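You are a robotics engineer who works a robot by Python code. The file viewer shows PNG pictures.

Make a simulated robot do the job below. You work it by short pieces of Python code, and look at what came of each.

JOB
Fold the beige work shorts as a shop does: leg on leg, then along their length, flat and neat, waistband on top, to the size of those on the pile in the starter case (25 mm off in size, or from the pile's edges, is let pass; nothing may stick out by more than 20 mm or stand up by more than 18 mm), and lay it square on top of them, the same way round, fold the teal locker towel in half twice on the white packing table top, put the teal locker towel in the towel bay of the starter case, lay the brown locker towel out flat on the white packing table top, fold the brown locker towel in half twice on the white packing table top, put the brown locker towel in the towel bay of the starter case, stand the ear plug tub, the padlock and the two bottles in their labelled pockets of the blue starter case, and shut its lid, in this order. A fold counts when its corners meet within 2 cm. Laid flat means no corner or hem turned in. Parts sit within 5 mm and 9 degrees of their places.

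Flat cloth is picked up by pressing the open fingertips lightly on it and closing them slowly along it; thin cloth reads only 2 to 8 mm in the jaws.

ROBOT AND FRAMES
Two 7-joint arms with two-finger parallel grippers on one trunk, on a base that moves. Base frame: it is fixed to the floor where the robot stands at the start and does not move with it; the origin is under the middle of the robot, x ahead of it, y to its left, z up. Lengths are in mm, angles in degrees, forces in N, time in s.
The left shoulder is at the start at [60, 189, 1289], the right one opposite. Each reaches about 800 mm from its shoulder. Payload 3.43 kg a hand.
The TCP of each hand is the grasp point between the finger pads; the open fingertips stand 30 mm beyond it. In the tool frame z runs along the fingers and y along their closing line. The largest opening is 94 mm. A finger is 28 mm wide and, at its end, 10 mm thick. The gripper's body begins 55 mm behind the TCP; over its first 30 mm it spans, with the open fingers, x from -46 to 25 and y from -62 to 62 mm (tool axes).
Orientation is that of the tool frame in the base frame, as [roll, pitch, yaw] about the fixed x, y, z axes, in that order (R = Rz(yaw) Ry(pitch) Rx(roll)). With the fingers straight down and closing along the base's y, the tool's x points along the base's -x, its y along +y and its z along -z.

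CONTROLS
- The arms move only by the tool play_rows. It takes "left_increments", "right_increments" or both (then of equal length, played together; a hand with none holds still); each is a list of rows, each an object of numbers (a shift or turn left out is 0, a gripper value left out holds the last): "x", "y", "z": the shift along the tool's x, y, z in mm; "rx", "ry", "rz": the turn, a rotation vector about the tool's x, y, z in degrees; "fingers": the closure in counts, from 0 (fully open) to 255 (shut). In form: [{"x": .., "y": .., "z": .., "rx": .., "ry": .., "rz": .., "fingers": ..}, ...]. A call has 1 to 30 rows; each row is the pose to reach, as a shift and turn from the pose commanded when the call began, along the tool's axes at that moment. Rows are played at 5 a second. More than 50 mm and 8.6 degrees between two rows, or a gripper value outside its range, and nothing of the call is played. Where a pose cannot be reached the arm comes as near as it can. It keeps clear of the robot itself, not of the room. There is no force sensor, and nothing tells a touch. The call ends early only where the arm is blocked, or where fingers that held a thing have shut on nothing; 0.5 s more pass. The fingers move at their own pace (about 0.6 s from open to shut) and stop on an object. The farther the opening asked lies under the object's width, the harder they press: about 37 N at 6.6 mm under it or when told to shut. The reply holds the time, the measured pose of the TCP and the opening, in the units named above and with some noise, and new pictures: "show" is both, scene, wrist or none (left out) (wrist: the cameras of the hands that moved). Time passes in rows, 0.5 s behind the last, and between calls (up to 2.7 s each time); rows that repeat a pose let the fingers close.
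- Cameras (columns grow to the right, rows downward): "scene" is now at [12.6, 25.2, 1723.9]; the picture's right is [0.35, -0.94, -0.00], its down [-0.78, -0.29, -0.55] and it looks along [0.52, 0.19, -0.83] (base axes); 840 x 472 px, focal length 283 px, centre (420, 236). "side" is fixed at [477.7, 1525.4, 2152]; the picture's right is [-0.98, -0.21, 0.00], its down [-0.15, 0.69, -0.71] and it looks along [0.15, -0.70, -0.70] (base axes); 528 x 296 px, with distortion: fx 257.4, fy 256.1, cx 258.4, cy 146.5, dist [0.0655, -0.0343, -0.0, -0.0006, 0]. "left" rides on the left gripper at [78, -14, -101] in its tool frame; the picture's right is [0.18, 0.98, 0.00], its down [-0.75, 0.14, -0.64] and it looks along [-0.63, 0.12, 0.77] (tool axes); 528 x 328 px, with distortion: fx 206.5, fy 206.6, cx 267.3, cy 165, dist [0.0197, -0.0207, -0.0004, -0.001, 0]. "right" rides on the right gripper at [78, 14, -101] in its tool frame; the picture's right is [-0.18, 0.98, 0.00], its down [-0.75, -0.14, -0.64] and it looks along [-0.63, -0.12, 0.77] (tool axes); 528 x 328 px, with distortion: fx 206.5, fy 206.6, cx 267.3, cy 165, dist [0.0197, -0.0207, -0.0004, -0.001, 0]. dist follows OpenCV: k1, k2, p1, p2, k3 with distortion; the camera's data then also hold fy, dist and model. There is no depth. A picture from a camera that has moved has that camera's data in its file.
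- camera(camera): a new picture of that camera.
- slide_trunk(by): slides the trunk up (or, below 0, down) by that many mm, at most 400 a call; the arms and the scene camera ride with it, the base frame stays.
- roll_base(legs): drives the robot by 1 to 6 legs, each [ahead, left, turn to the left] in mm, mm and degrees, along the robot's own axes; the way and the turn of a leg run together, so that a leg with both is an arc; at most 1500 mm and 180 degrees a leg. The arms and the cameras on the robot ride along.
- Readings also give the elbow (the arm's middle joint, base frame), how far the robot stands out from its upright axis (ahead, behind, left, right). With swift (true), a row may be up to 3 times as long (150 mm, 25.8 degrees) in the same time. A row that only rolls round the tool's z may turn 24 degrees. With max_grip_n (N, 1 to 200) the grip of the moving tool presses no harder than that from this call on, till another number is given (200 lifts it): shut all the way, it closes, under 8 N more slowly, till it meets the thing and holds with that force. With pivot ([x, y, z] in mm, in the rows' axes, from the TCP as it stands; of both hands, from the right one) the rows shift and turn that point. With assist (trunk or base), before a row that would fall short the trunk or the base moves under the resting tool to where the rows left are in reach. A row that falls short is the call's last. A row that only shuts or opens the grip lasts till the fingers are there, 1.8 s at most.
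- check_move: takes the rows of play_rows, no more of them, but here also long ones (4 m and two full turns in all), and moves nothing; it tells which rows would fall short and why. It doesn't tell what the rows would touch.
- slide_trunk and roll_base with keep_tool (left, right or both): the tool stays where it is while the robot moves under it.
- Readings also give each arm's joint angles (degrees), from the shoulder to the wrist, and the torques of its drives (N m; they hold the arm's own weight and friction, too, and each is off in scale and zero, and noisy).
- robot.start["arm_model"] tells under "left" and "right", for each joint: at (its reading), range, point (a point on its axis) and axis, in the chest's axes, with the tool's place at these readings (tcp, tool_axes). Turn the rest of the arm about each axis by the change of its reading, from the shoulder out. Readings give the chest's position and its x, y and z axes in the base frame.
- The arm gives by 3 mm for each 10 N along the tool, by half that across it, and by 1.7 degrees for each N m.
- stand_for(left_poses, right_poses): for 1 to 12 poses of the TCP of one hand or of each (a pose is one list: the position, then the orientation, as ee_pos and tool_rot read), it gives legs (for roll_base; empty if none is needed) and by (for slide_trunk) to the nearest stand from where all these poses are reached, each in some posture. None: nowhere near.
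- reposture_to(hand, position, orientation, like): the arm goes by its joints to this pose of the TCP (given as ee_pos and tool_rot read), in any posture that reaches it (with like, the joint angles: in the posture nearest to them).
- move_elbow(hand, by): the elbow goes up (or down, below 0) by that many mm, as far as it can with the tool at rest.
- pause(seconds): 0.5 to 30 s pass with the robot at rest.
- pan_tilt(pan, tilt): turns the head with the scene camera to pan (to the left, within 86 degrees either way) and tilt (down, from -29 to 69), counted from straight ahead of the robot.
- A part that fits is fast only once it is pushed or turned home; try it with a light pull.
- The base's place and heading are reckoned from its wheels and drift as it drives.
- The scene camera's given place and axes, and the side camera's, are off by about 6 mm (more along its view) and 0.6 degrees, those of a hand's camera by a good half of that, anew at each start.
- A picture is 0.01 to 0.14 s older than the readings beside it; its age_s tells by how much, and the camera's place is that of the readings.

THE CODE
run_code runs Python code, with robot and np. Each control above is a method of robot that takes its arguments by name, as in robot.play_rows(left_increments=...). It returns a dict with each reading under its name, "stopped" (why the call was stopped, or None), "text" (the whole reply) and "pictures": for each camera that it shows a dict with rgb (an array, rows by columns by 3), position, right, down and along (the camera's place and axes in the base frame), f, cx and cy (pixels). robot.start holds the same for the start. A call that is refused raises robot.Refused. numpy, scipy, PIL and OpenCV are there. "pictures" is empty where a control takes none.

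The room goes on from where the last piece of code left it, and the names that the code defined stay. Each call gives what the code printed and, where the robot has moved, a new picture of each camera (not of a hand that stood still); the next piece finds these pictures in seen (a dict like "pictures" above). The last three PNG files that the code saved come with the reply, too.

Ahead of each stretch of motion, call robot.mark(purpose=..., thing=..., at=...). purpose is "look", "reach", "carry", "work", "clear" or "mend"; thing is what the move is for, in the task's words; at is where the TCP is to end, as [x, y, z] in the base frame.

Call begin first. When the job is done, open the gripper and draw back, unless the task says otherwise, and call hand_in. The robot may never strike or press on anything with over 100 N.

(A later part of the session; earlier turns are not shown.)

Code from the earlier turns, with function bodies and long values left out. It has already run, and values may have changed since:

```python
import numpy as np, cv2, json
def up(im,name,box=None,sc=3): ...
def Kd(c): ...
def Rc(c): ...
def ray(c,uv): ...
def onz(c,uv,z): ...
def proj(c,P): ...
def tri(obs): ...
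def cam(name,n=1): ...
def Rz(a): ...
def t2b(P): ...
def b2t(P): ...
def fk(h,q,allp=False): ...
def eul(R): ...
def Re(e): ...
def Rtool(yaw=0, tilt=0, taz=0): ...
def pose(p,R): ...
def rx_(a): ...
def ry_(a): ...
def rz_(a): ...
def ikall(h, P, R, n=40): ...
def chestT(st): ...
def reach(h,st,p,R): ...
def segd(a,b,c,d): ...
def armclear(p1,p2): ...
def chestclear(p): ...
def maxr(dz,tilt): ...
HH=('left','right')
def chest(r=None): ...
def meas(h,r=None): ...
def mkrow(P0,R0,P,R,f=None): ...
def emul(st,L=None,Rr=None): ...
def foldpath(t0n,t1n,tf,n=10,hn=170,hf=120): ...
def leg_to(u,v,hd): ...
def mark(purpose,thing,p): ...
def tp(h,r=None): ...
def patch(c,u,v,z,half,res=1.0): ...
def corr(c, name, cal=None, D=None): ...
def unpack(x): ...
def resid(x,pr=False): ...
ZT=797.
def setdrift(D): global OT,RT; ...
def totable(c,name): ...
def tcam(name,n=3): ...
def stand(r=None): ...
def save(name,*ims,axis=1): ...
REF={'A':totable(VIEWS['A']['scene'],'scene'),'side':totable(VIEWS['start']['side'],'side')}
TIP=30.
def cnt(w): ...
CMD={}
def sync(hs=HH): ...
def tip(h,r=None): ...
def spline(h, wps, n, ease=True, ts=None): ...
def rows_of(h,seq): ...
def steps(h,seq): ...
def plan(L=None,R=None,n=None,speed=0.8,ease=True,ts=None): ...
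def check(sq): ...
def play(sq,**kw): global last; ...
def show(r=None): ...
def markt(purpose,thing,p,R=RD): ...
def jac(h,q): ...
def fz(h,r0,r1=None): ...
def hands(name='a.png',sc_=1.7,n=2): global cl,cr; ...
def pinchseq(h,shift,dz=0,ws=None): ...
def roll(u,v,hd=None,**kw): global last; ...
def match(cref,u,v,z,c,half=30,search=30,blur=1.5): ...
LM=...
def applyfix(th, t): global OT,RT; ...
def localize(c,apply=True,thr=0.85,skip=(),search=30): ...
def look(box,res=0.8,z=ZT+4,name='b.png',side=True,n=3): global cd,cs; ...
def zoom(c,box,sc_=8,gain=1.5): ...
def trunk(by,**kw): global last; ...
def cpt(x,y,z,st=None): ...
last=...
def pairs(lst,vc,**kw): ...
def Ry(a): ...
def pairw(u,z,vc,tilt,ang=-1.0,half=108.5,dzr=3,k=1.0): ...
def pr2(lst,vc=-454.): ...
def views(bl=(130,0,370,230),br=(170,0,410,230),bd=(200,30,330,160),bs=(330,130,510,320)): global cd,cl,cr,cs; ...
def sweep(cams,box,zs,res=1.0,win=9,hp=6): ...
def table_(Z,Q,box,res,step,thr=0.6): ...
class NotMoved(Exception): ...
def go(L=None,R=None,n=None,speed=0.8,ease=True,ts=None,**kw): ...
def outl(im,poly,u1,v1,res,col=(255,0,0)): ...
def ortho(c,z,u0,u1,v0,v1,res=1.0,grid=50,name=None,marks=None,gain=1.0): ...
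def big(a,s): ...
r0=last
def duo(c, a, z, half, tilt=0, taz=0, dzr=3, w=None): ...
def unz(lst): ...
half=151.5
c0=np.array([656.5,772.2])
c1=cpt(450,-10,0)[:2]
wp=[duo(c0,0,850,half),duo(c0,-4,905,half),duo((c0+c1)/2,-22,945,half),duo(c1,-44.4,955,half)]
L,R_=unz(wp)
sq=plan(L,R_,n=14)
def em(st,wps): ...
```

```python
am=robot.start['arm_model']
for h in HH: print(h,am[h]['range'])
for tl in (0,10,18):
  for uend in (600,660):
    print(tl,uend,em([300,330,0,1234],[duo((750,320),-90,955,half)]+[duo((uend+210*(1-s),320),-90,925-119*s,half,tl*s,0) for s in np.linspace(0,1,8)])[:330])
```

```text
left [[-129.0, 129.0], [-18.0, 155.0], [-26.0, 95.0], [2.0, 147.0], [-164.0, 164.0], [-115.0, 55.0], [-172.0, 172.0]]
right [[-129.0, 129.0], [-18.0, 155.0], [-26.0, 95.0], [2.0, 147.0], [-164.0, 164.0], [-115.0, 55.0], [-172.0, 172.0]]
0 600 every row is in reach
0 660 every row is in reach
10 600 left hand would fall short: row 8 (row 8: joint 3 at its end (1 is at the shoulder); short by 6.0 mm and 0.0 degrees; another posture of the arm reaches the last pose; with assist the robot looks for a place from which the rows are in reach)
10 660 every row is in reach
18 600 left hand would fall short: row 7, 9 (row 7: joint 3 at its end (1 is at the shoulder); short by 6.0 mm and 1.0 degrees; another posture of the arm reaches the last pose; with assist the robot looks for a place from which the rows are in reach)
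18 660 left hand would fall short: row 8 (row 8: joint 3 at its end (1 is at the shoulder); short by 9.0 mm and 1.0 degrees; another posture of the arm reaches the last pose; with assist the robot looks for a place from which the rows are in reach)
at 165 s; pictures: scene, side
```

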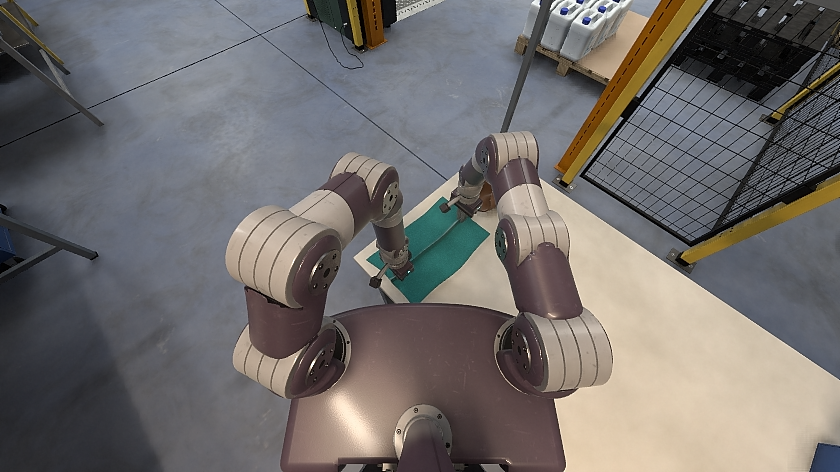

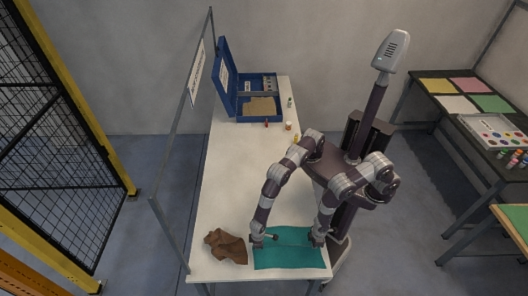

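```python
def armaz(h,p,st=None):
    st=stand() if st is None else st
    s=cpt(57.5,189 if h=='left' else -189,0,st); return np.degrees(np.arctan2(p[1]-s[1],p[0]-s[0]))
def duo2(c,a,z,half,tilt,st=None,dzr=3,w=None):
    l,r_=duo(c,a,z,half,0,0,dzr,w)
    return (l[0],Rtool(a,tilt,armaz('left',l[0],st)),w),(r_[0],Rtool(a,tilt,armaz('right',r_[0],st)),w)
for cz in (1234,):
 st=[300,330,0,cz]
 for tl in (25,40,55):
  for uend in (680,740,800):
    print(cz,tl,uend,em(st,[duo((800,330),-90,955,half)]+[duo2((uend+200*(1-s),330),-90,925-119*s,half,tl*(0.3+0.7*s),st) for s in np.linspace(0,1,14)])[:230])
```

```text
1234 25 680 every row is in reach
1234 25 740 every row is in reach
1234 25 800 left hand would fall short: row 2, 3 (row 2: joint 6 at its end (1 is at the shoulder); short by 45.0 mm and 2.0 degrees; another posture of the arm reaches the last pose; with assist the robot looks for a place from which the row
1234 40 680 every row is in reach
1234 40 740 every row is in reach
1234 40 800 left hand would fall short: row 2 (row 2: joint 6 at its end (1 is at the shoulder); short by 13.0 mm and 1.0 degrees; another posture of the arm reaches the last pose; with assist the robot looks for a place from which the rows a
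1234 55 680 every row is in reach
1234 55 740 every row is in reach
1234 55 800 every row is in reach
at 165 s; pictures: scene, side
```

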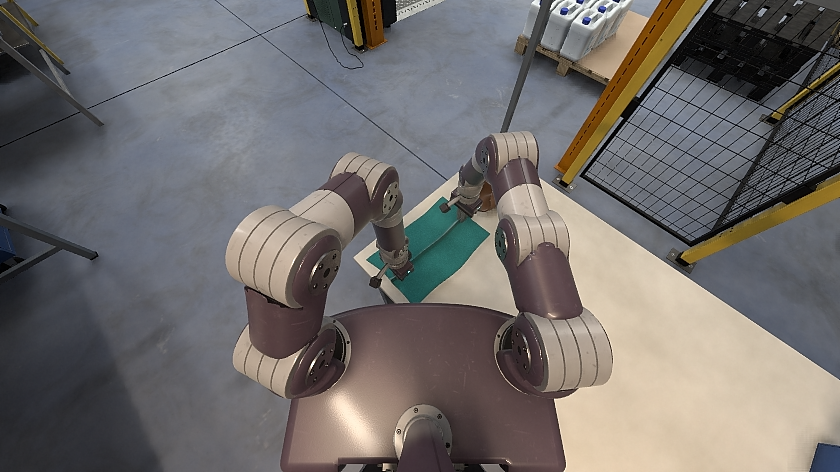

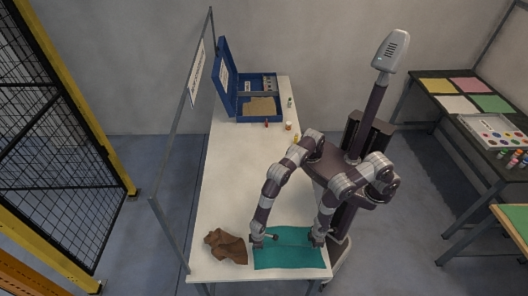

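```python
c1=cpt(560,0,0)[:2]
cm=cpt(470,-20,0)[:2]
wp=[duo(c0,0,850,half),duo(c0,-3,910,half),duo(cm,-22,970,half),duo2(c1,-44.4,985,half,12)]
L,R_=unz(wp)
markt('work','teal locker towel',L[-1][0],L[-1][1])
go(L,R_,n=16); show()
views(bl=(60,0,460,300),br=(60,0,460,300),bd=(170,150,350,296),bs=(330,100,560,330))
```

```text
t 168.8 stop None stand [ 334.3  491.4   45.6 1232.8]
  left tip [619.5 996.1 986.3] err [ 1.4 -1.3  1.3] z [0.15, 0.14, -0.98] w 4.1 q [-4.6, 49.1, -0.7, 95.5, -0.4, 24.0, -85.1] tq [1.59, -14.99, -11.64, -3.35, -0.32, -0.36, -0.2]
  right tip [835.2 785.  988.8] err [ 0.7 -0.3  0.8] z [0.13, 0.16, -0.98] w 4.1 q [-4.1, 54.7, -12.6, 102.2, 0.5, 23.5, 93.7] tq [0.15, -14.66, -7.53, -4.42, -0.23, -0.16, 0.12]
at 170 s; pictures: scene, right, left, side
```

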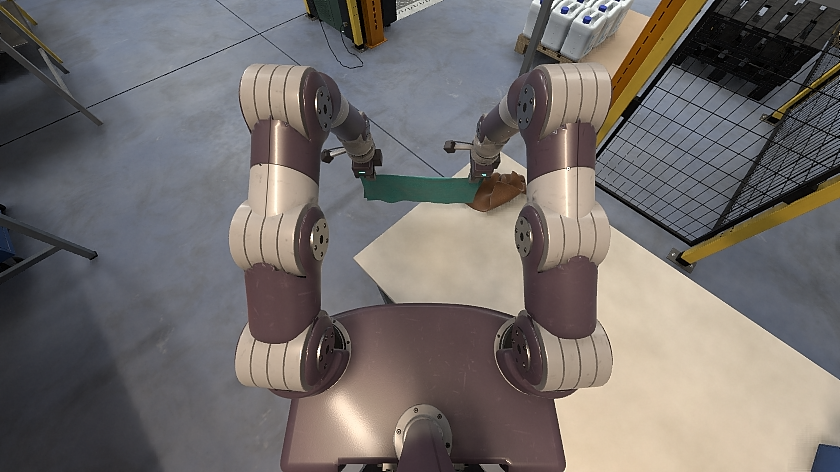

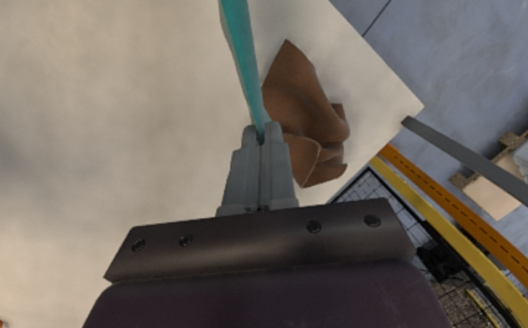

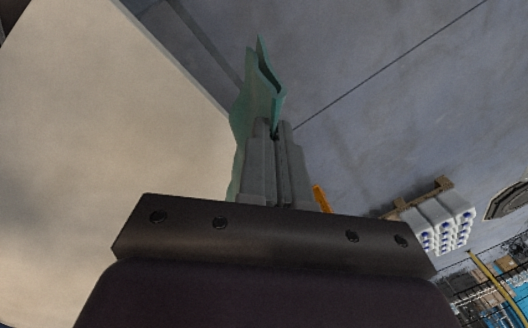

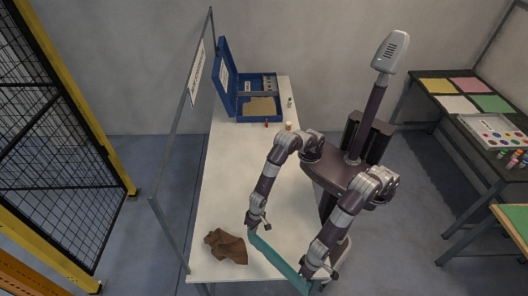

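```python
for k in ('tealFR','tealFL','tealNR'): LM.pop(k,None)
REF['F']=tcam('scene',5); REF['Fr']=tcam('right',4); REF['Fs']=tcam('side',6)
save('c.png',zoom(REF['F'],(455,155,545,225),8,1.3),zoom(REF['Fr'],(240,25,370,200),3.2,1.4),zoom(REF['Fs'],(190,215,260,275),9,1.4))
markt('work','teal locker towel',[860,482,985])
roll(300,330,0)
cs=localize(tcam('scene',4)); show()
```

```text
fix deg -0.81 [3.7 0.6] [('towR 0.98', [-0.2, 1.5]), ('tabFL 0.90', [-0.3, 0.4]), ('shFR 0.98', [0.6, -10.4])]
t 173.4 stop None stand [ 300.6  328.8   -0.  1232.6]
  left tip [863.2 479.5 984.9] err [-0. -0.  0.] z [0.21, -0.02, -0.98] w 4.1 q [-4.6, 49.2, -0.5, 95.6, -0.4, 23.6, -85.0] tq [0.55, -14.99, -11.39, -3.0, -0.29, -0.26, -0.16]
  right tip [862.2 177.7 987.6] err [0. 0. 0.] z [0.21, 0.02, -0.98] w 4.1 q [-4.1, 54.8, -12.5, 102.2, 0.4, 23.3, 93.6] tq [-0.16, -15.24, -6.65, -3.65, -0.2, -0.22, 0.26]
at 174 s; pictures: scene, right, left, side, c.png
```

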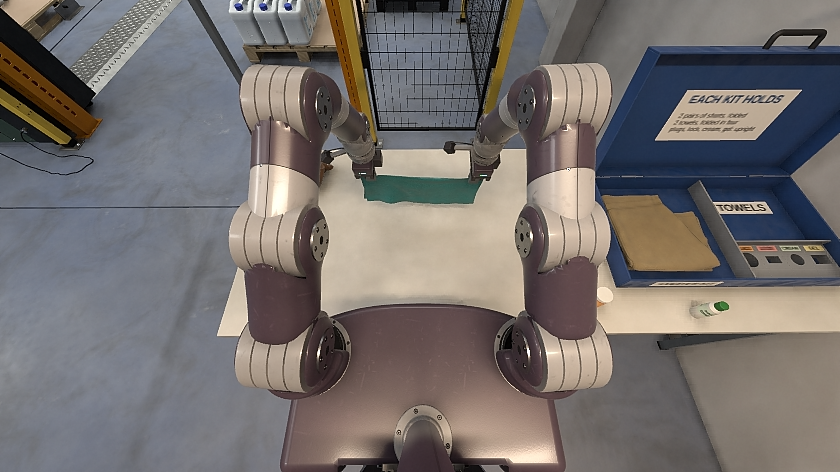

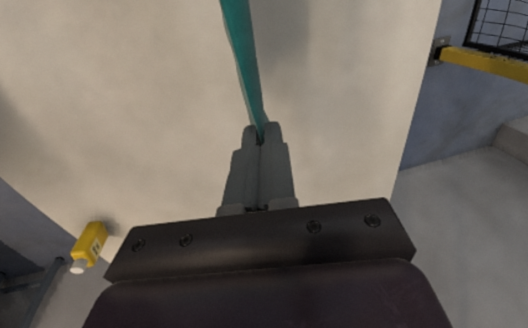

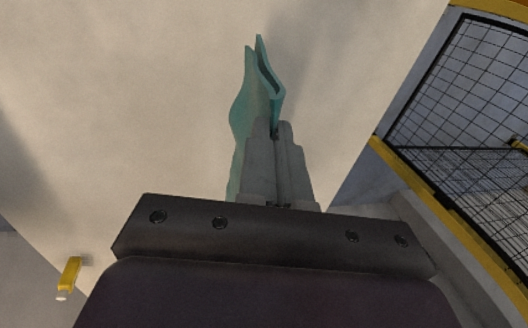

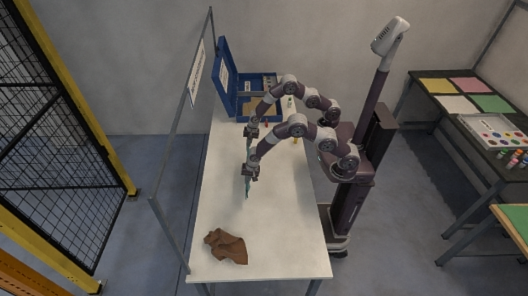

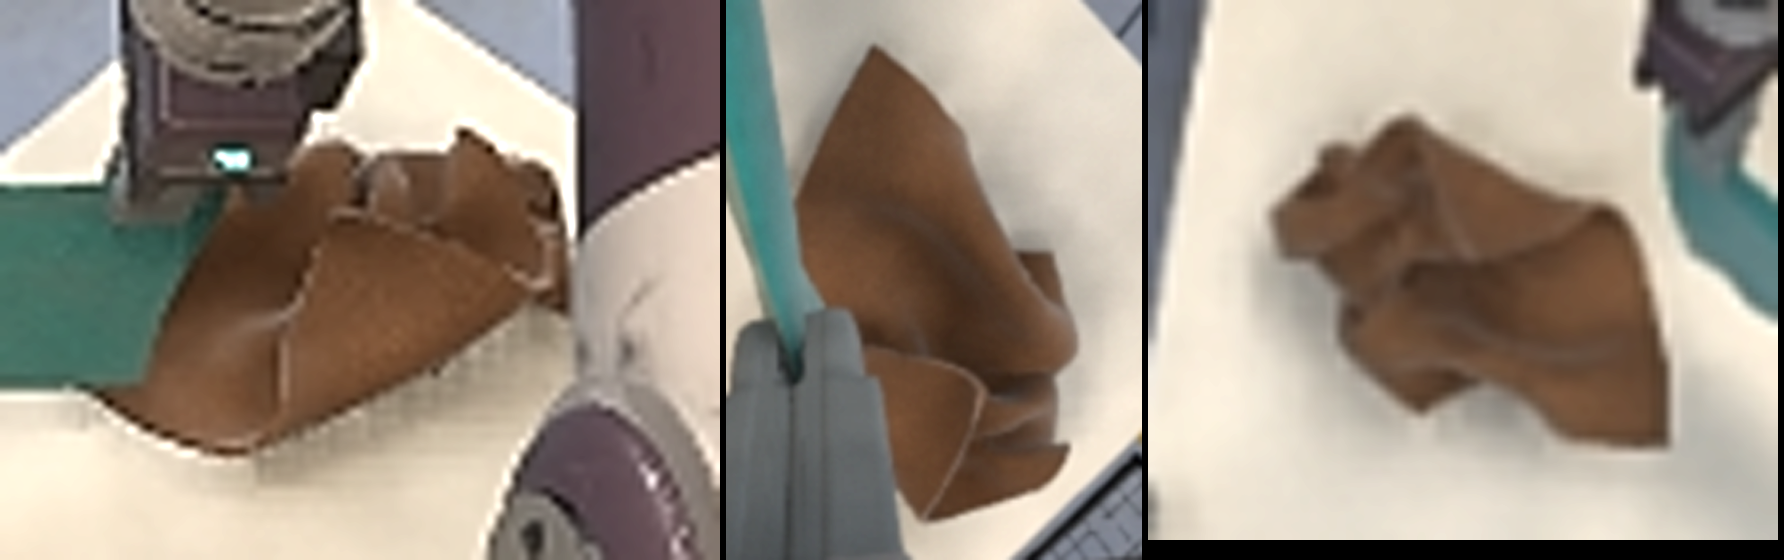

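```python
vc=(tip('left')[1]+tip('right')[1])/2; print(vc, np.linalg.norm(tip('left')-tip('right')))
wp=[duo2((865,vc),-90,940,half,16),duo2((822,vc),-90,898,half,22),duo2((768,vc),-90,852,half,30),duo2((720,vc),-90,820,half,37),duo2((680,vc),-90,811,half,40)]
L,R_=unz(wp)
markt('work','teal locker towel',L[-1][0],L[-1][1])
r0=last
go(L,R_,n=15); show()
hands(); look((600,950,100,560),0.6)
```

```text
328.5864404105673 301.88077730659694
t 177.9 stop None stand [ 300.6  328.8    0.1 1229. ]
  left tip [678.8 479.7 811.5] err [-1.2 -0.4  0.5] z [0.64, -0.07, -0.77] w 4.1 q [-7.7, 60.7, 42.0, 110.6, 0.9, -73.2, -82.9] tq [0.72, -9.65, -5.02, 1.54, 0.47, -0.61, -0.05]
  right tip [679.5 176.7 814.8] err [-0.5 -0.4  0.8] z [0.64, 0.07, -0.77] w 4.1 q [-6.1, 74.6, 18.7, 125.7, -0.5, -79.1, 96.1] tq [-0.42, -10.57, -2.85, 0.88, 0.16, -0.62, 0.06]
at 178 s; pictures: scene, right, left, side, a.png, b.png
```

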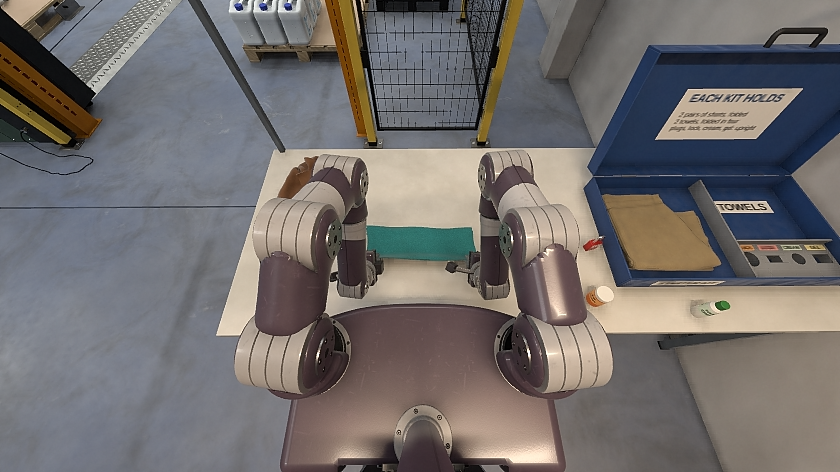

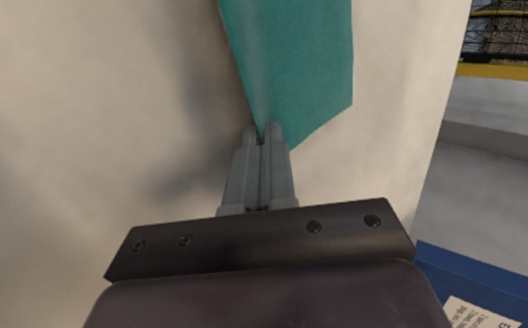

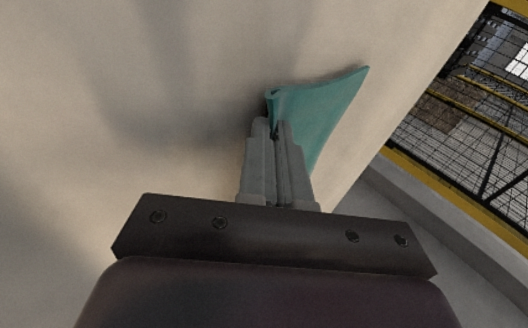

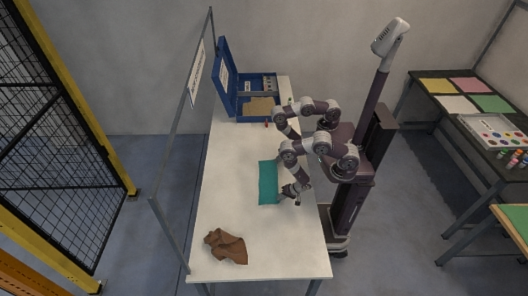

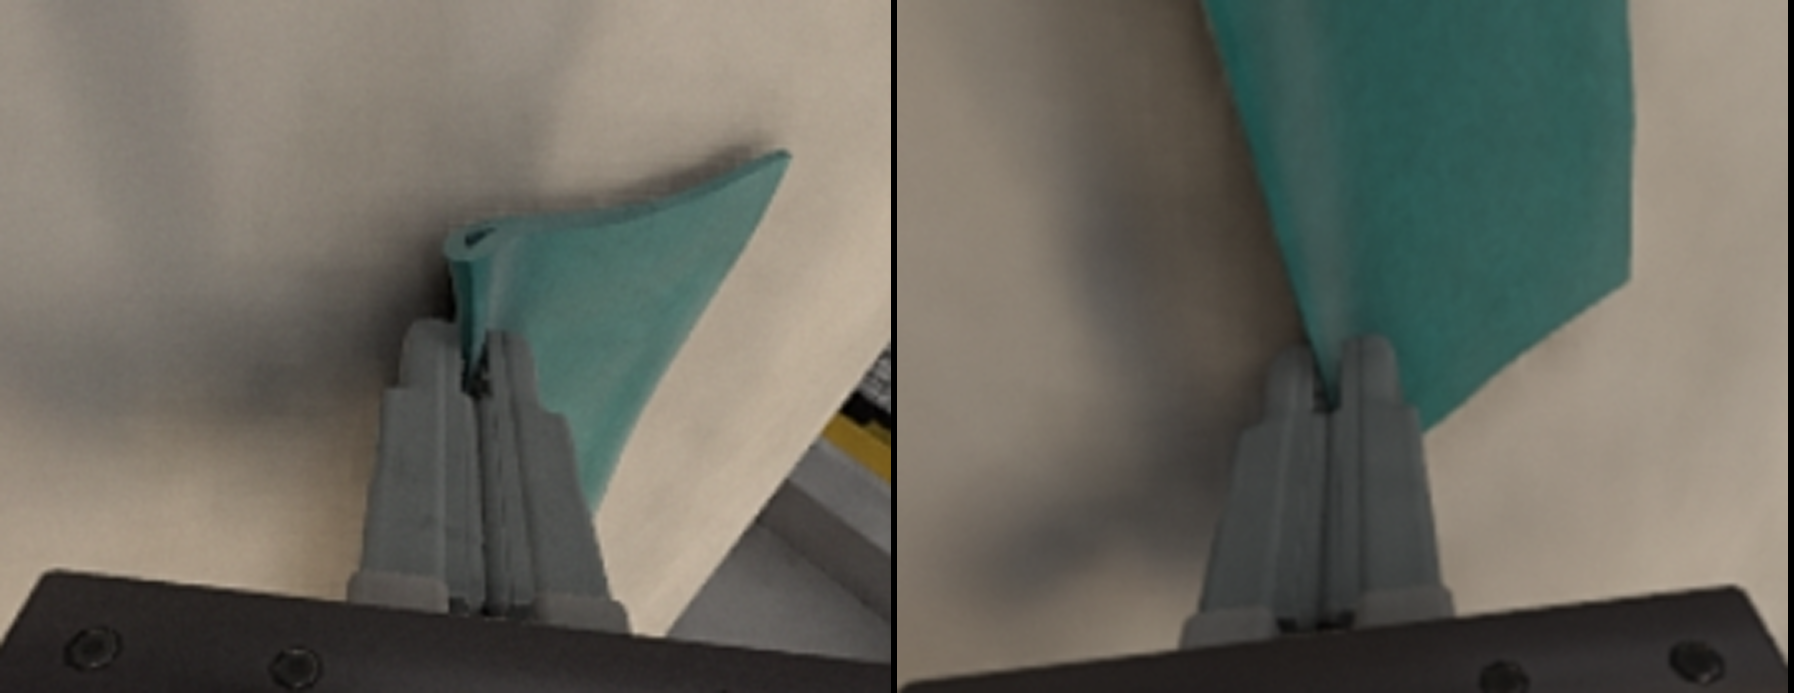

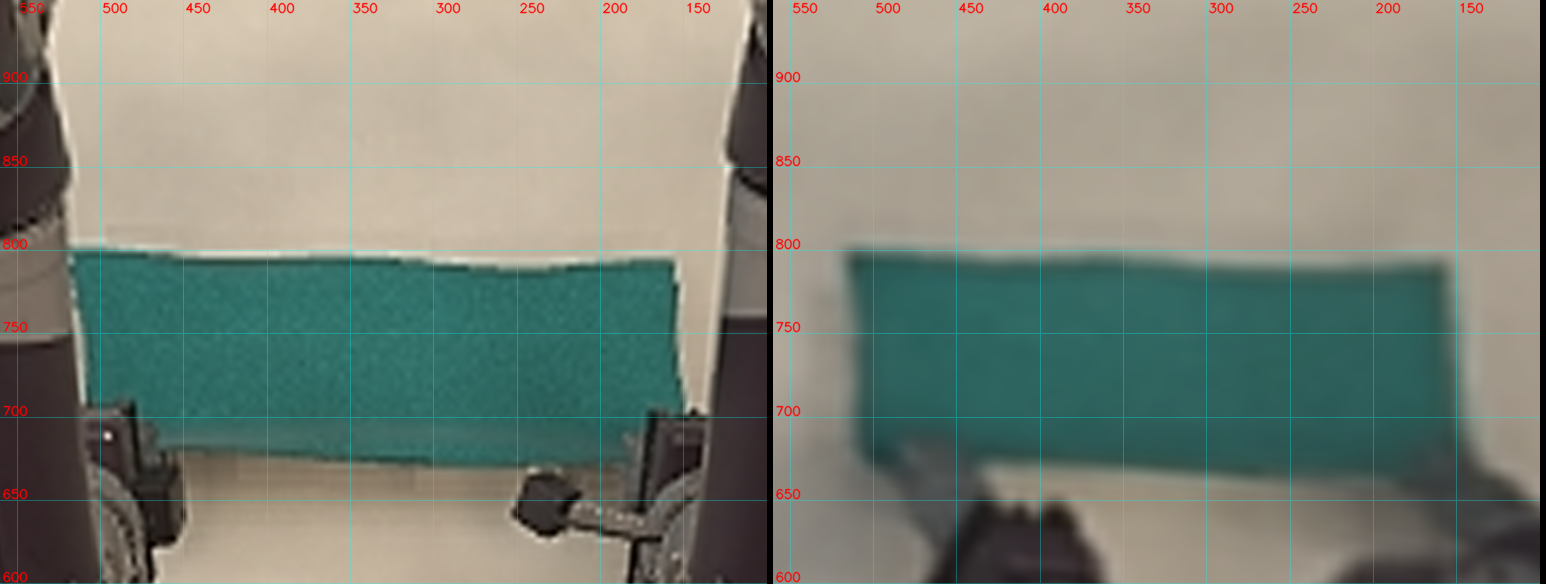

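```python
def RA(h,p,yaw,tilt,st=None): return Rtool(yaw,tilt,armaz(h,p,st))
def W(h,p,yaw,tilt,w=None,st=None): return (np.array(p,float),RA(h,p,yaw,tilt,st),w)
pl,pr_=CMD['left'][0],CMD['right'][0]
markt('clear','teal locker towel',pr_+[-36,0,22],CMD['right'][1])
sq={h:[(CMD[h][0]+d,CMD[h][1],w) for d,w in (([0,0,1],17),([-3,0,2],17),([-18,0,8],18),([-36,0,22],20))] for h in HH}
print(check(sq)); play(sq); show()
look((600,950,100,560),0.6)
Lw=[W('left',(640,520,900),-80,30,30),W('left',(650,570,1000),-60,12,46)]
Rw=[W('right',(660,220,880),-62,24,34),W('right',(715,310,862),-15,6,48),W('right',(728,331,838),0,0,48)]
sq=plan(Lw,Rw); print(len(sq['left']),check(sq))
```

```text
every row is in reach
t 179.8 stop None stand [ 300.6  328.9    0.1 1232.3]
  left tip [643.3 478.5 833.6] err [-0.7 -1.6  0.6] z [0.64, -0.07, -0.77] w 20.1 q [-10.5, 56.2, 49.5, 113.9, 2.7, -79.5, -81.1] tq [-0.89, -9.41, -4.35, 2.58, 0.13, -0.62, 0.11]
  right tip [642.3 176.  835.3] err [-1.7 -1.1 -0.7] z [0.64, 0.08, -0.76] w 20.1 q [-7.3, 73.8, 23.6, 130.5, 0.4, -88.3, 96.9] tq [-0.14, -9.98, -2.09, 1.12, -0.17, -0.77, 0.02]
19 every row is in reach
at 180 s; pictures: scene, right, left, side, b.png
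```

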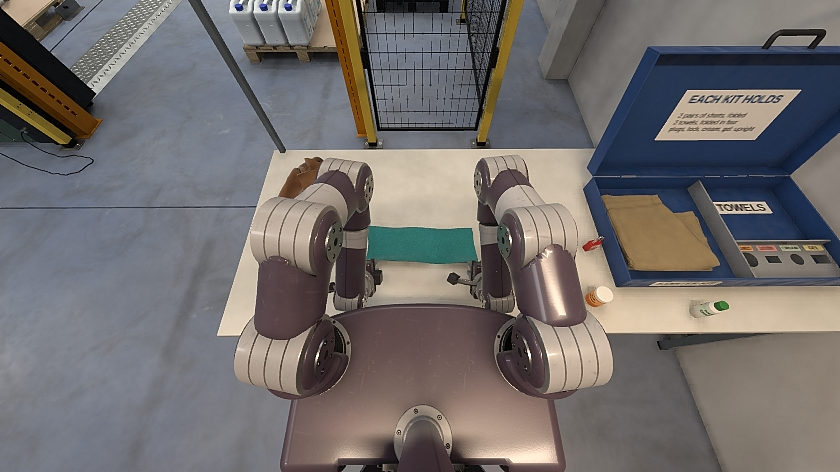

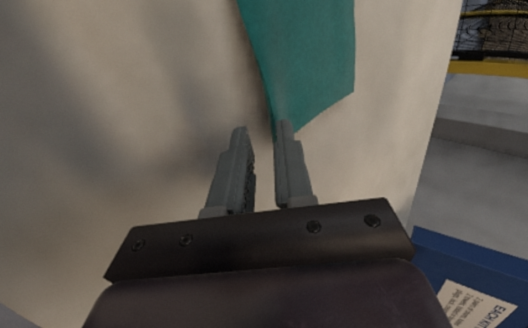

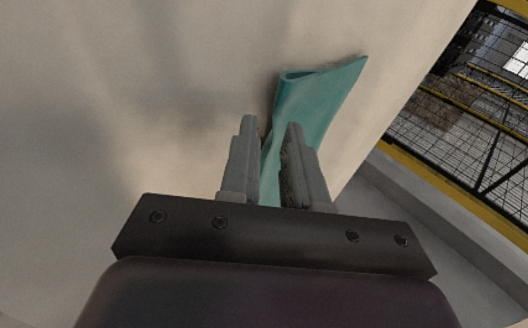

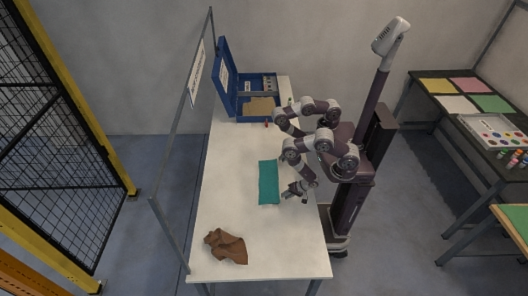

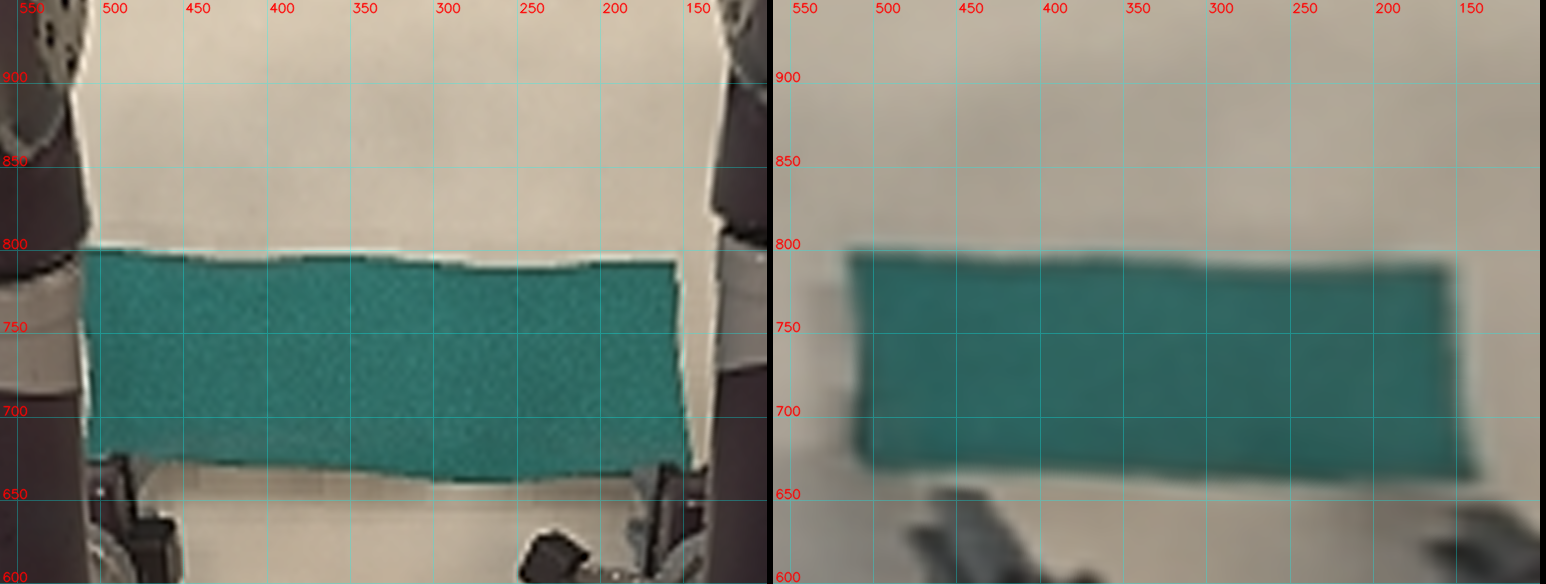

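```python
Rw=[W('right',(660,220,880),-62,24,34),W('right',(715,312,862),-15,6,48),W('right',(730,332,832),1.5,0,48)]
markt('reach','teal locker towel',[730,332,800])
go(Lw,Rw); show()
cr=tcam('right',3)
save('a.png',ortho(cr,ZT+6,620,850,110,550,0.5,50,marks=None))
look((600,950,100,560),0.6)
```

```text
t 184.6 stop None stand [ 300.6  328.8    0.1 1232. ]
  left tip [ 649.1  569.1 1000.6] err [-0.9 -0.9  0.6] z [0.21, 0.04, -0.98] w 45.2 q [9.8, 15.8, 19.9, 135.9, 1.2, -3.9, -70.9] tq [-0.48, -7.85, -7.73, -1.4, 0.03, -0.21, -0.02]
  right tip [728.9 331.3 832.3] err [-1.1 -0.7  0.3] z [0.0, 0.0, -1.0] w 47.3 q [-27.5, 69.0, -2.6, 99.0, -0.4, 14.4, 26.2] tq [-0.96, -15.06, -6.27, -2.74, -0.12, 0.02, 0.04]
at 185 s; pictures: scene, right, left, side, a.png, b.png
```

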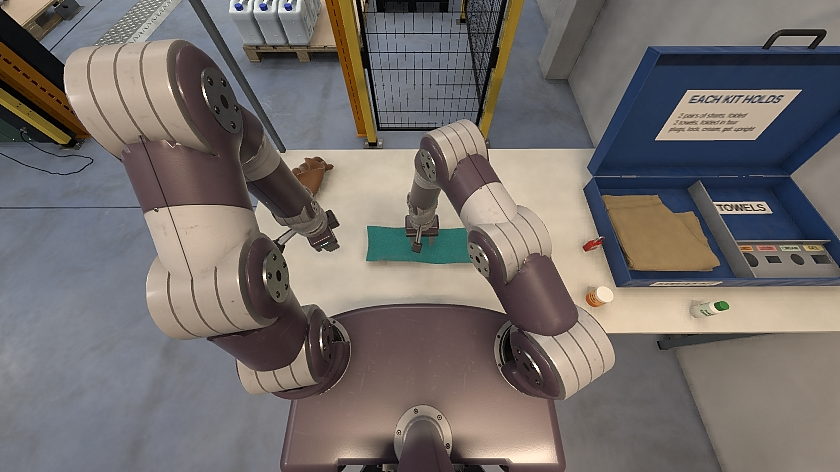

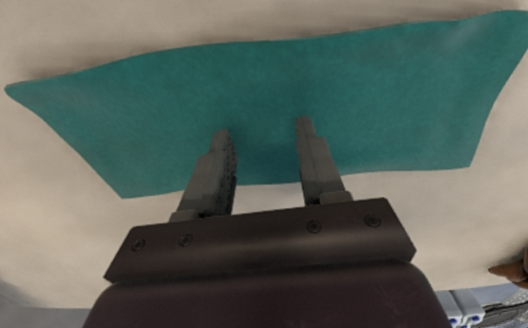

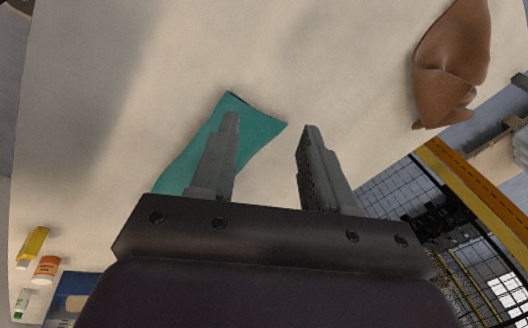

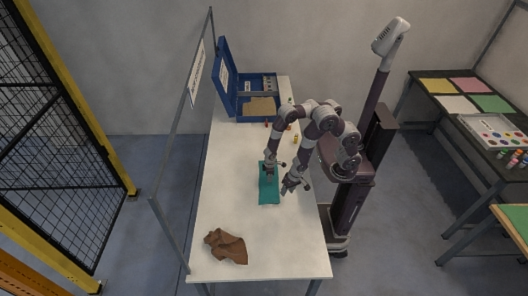

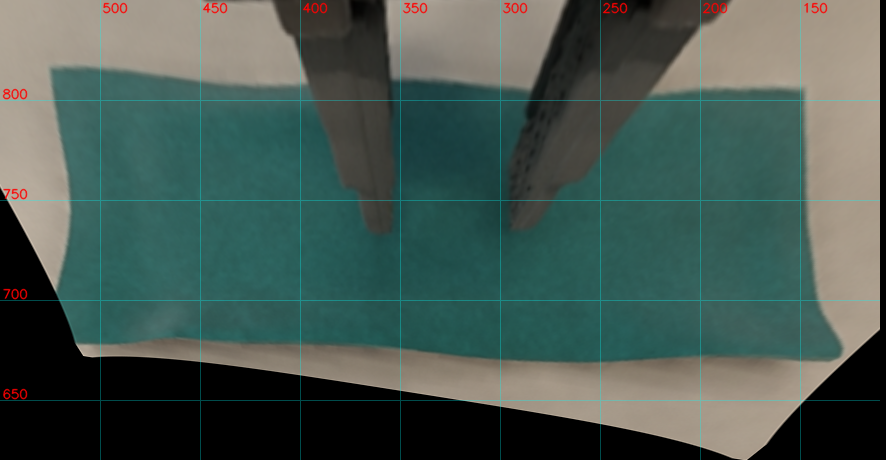

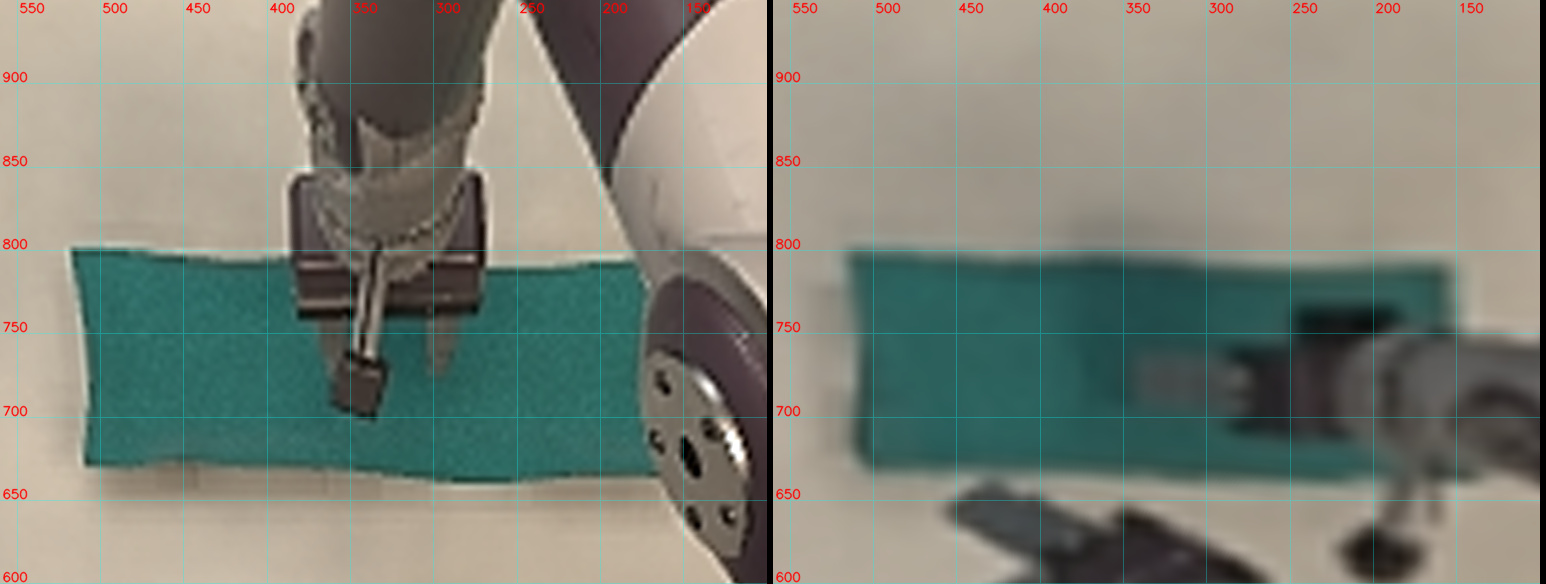

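```python
r0=last
go(None,[([734,333.5,800],None,None)],n=4); show(); print(fz('right',r0))
```

```text
t 185.8 stop None stand [ 300.5  328.8   -0.  1232.6]
  left tip [ 647.4  568.8 1000.8] err [-2.6 -1.2  0.8] z [0.21, 0.04, -0.98] w 45.2 q [9.8, 16.1, 19.9, 135.7, 1.1, -4.0, -70.8] tq [-0.58, -7.34, -8.38, -1.0, 0.06, -0.19, 0.0]
  right tip [732.3 331.6 806.6] err [-1.7 -1.9  6.6] z [0.0, 0.0, -1.0] w 47.3 q [-27.3, 73.7, -2.3, 94.1, -0.4, 14.3, 26.0] tq [-1.17, -9.33, -4.18, -2.64, 0.0, -0.9, -0.01]
(np.float64(11.61589100020753), [-0.21, 5.73, 2.09, 0.1, 0.12, -0.92, -0.05])
at 186 s; pictures: scene, right, side
```

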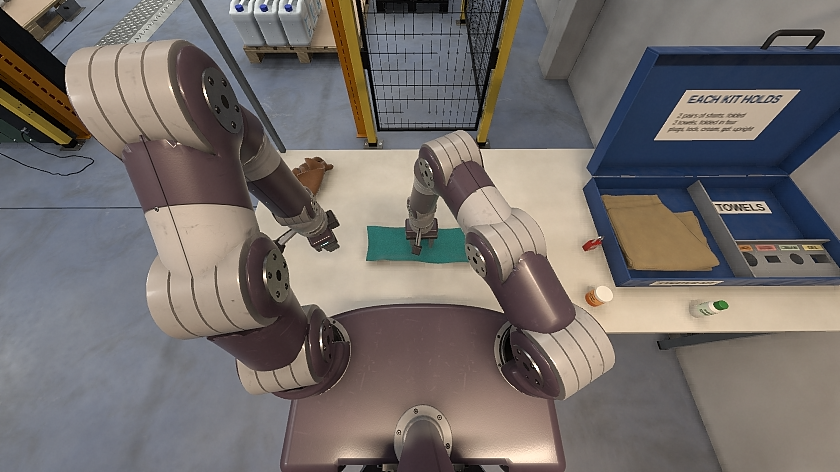

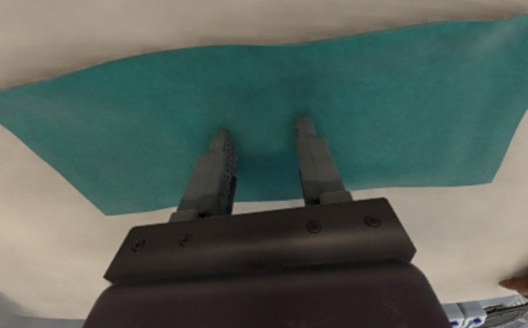

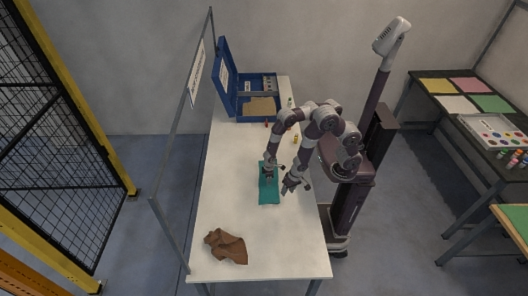

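```python
markt('work','teal locker towel',[734,333,800])
play({'right':pinchseq('right',[0,0,0],dz=0)}); show(); print(fz('right',r0))
cr=tcam('right',3)
save('a.png',big(cr['rgb'],2.5))
look((600,950,100,560),0.6)
```

```text
t 188.3 stop None stand [ 300.6  328.9    0.1 1232.2]
  left tip [ 648.1  569.3 1000.9] err [-1.9 -0.7  0.9] z [0.21, 0.04, -0.98] w 45.2 q [9.8, 16.0, 19.9, 135.7, 1.0, -3.8, -70.7] tq [-0.69, -7.8, -7.82, -1.18, 0.03, -0.26, 0.04]
  right tip [734.6 332.9 807.1] err [ 0.6 -0.6  7.1] z [0.01, 0.0, -1.0] w 9.9 q [-27.3, 73.5, -2.2, 94.2, -0.5, 14.1, 25.9] tq [-0.18, -7.84, -2.89, -1.27, -0.23, -0.05, 0.17]
(np.float64(15.925966470249968), [0.78, 7.22, 3.38, 1.47, -0.11, -0.07, 0.13])
at 188 s; pictures: scene, right, side, a.png, b.png
```

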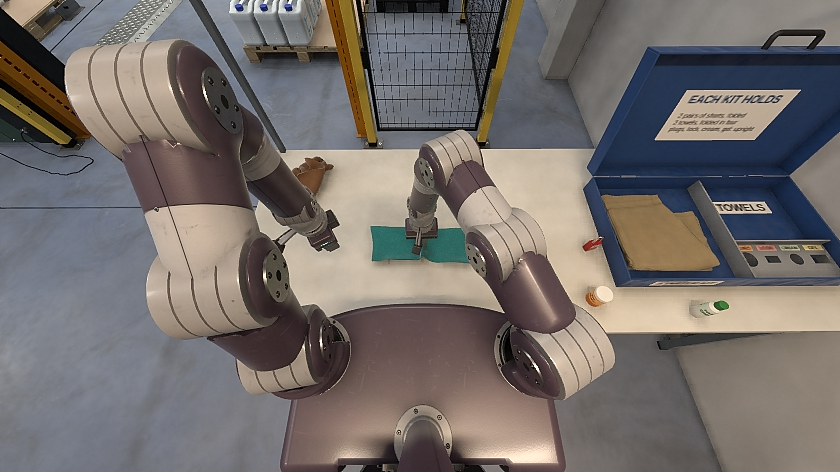

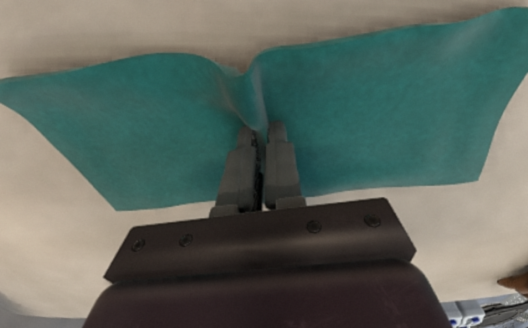

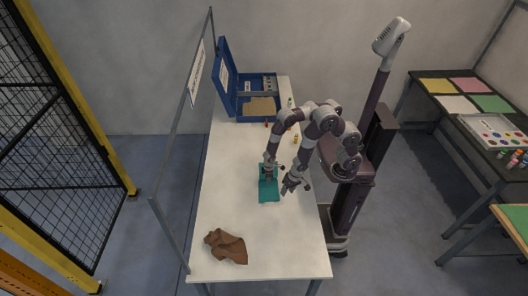

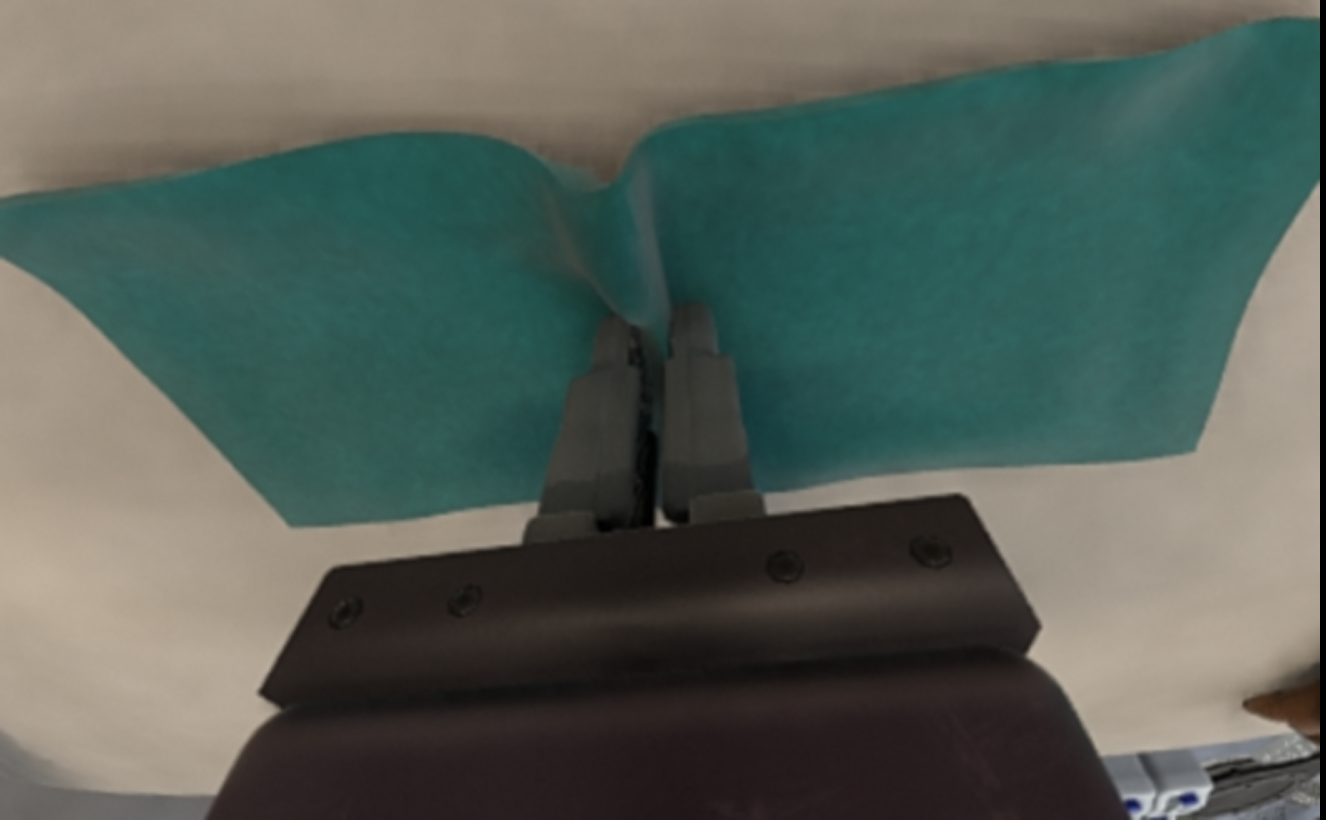

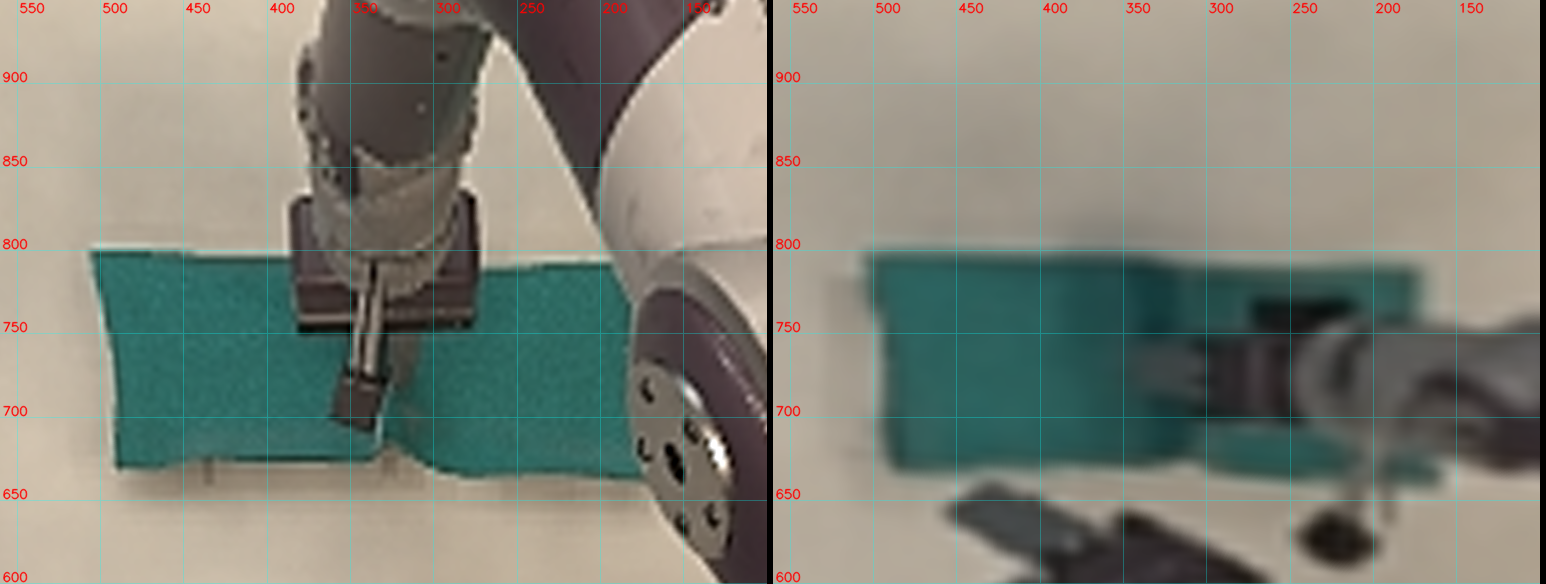

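```python
Rw=[W('right',(734,333,870),1.5,0),W('right',(737,330,965),-4,2),W('right',(790,250,1000),-45,9),W('right',(885,150,990),-90,15)]
markt('work','teal locker towel',Rw[-1][0],Rw[-1][1])
go(None,Rw,n=19); show()
views(bl=(100,100,400,300),br=(130,0,400,230),bd=(220,110,330,200),bs=(420,120,560,260))
```

```text
t 192.8 stop None stand [ 300.6  328.8    0.1 1232.1]
  left tip [ 649.   568.3 1000.7] err [-1.  -1.7  0.7] z [0.21, 0.04, -0.98] w 45.2 q [9.8, 15.8, 19.9, 135.9, 0.9, -4.0, -70.6] tq [-0.48, -7.44, -8.51, -1.17, 0.1, -0.22, 0.01]
  right tip [884.2 148.1 990. ] err [-0.8 -1.9  0. ] z [0.26, 0.0, -0.97] w 8.2 q [-0.7, 52.5, -5.5, 95.6, 0.2, 22.0, 90.4] tq [-0.98, -15.5, -7.57, -5.04, -0.1, -0.35, 0.09]
at 194 s; pictures: scene, right, side, b.png
```

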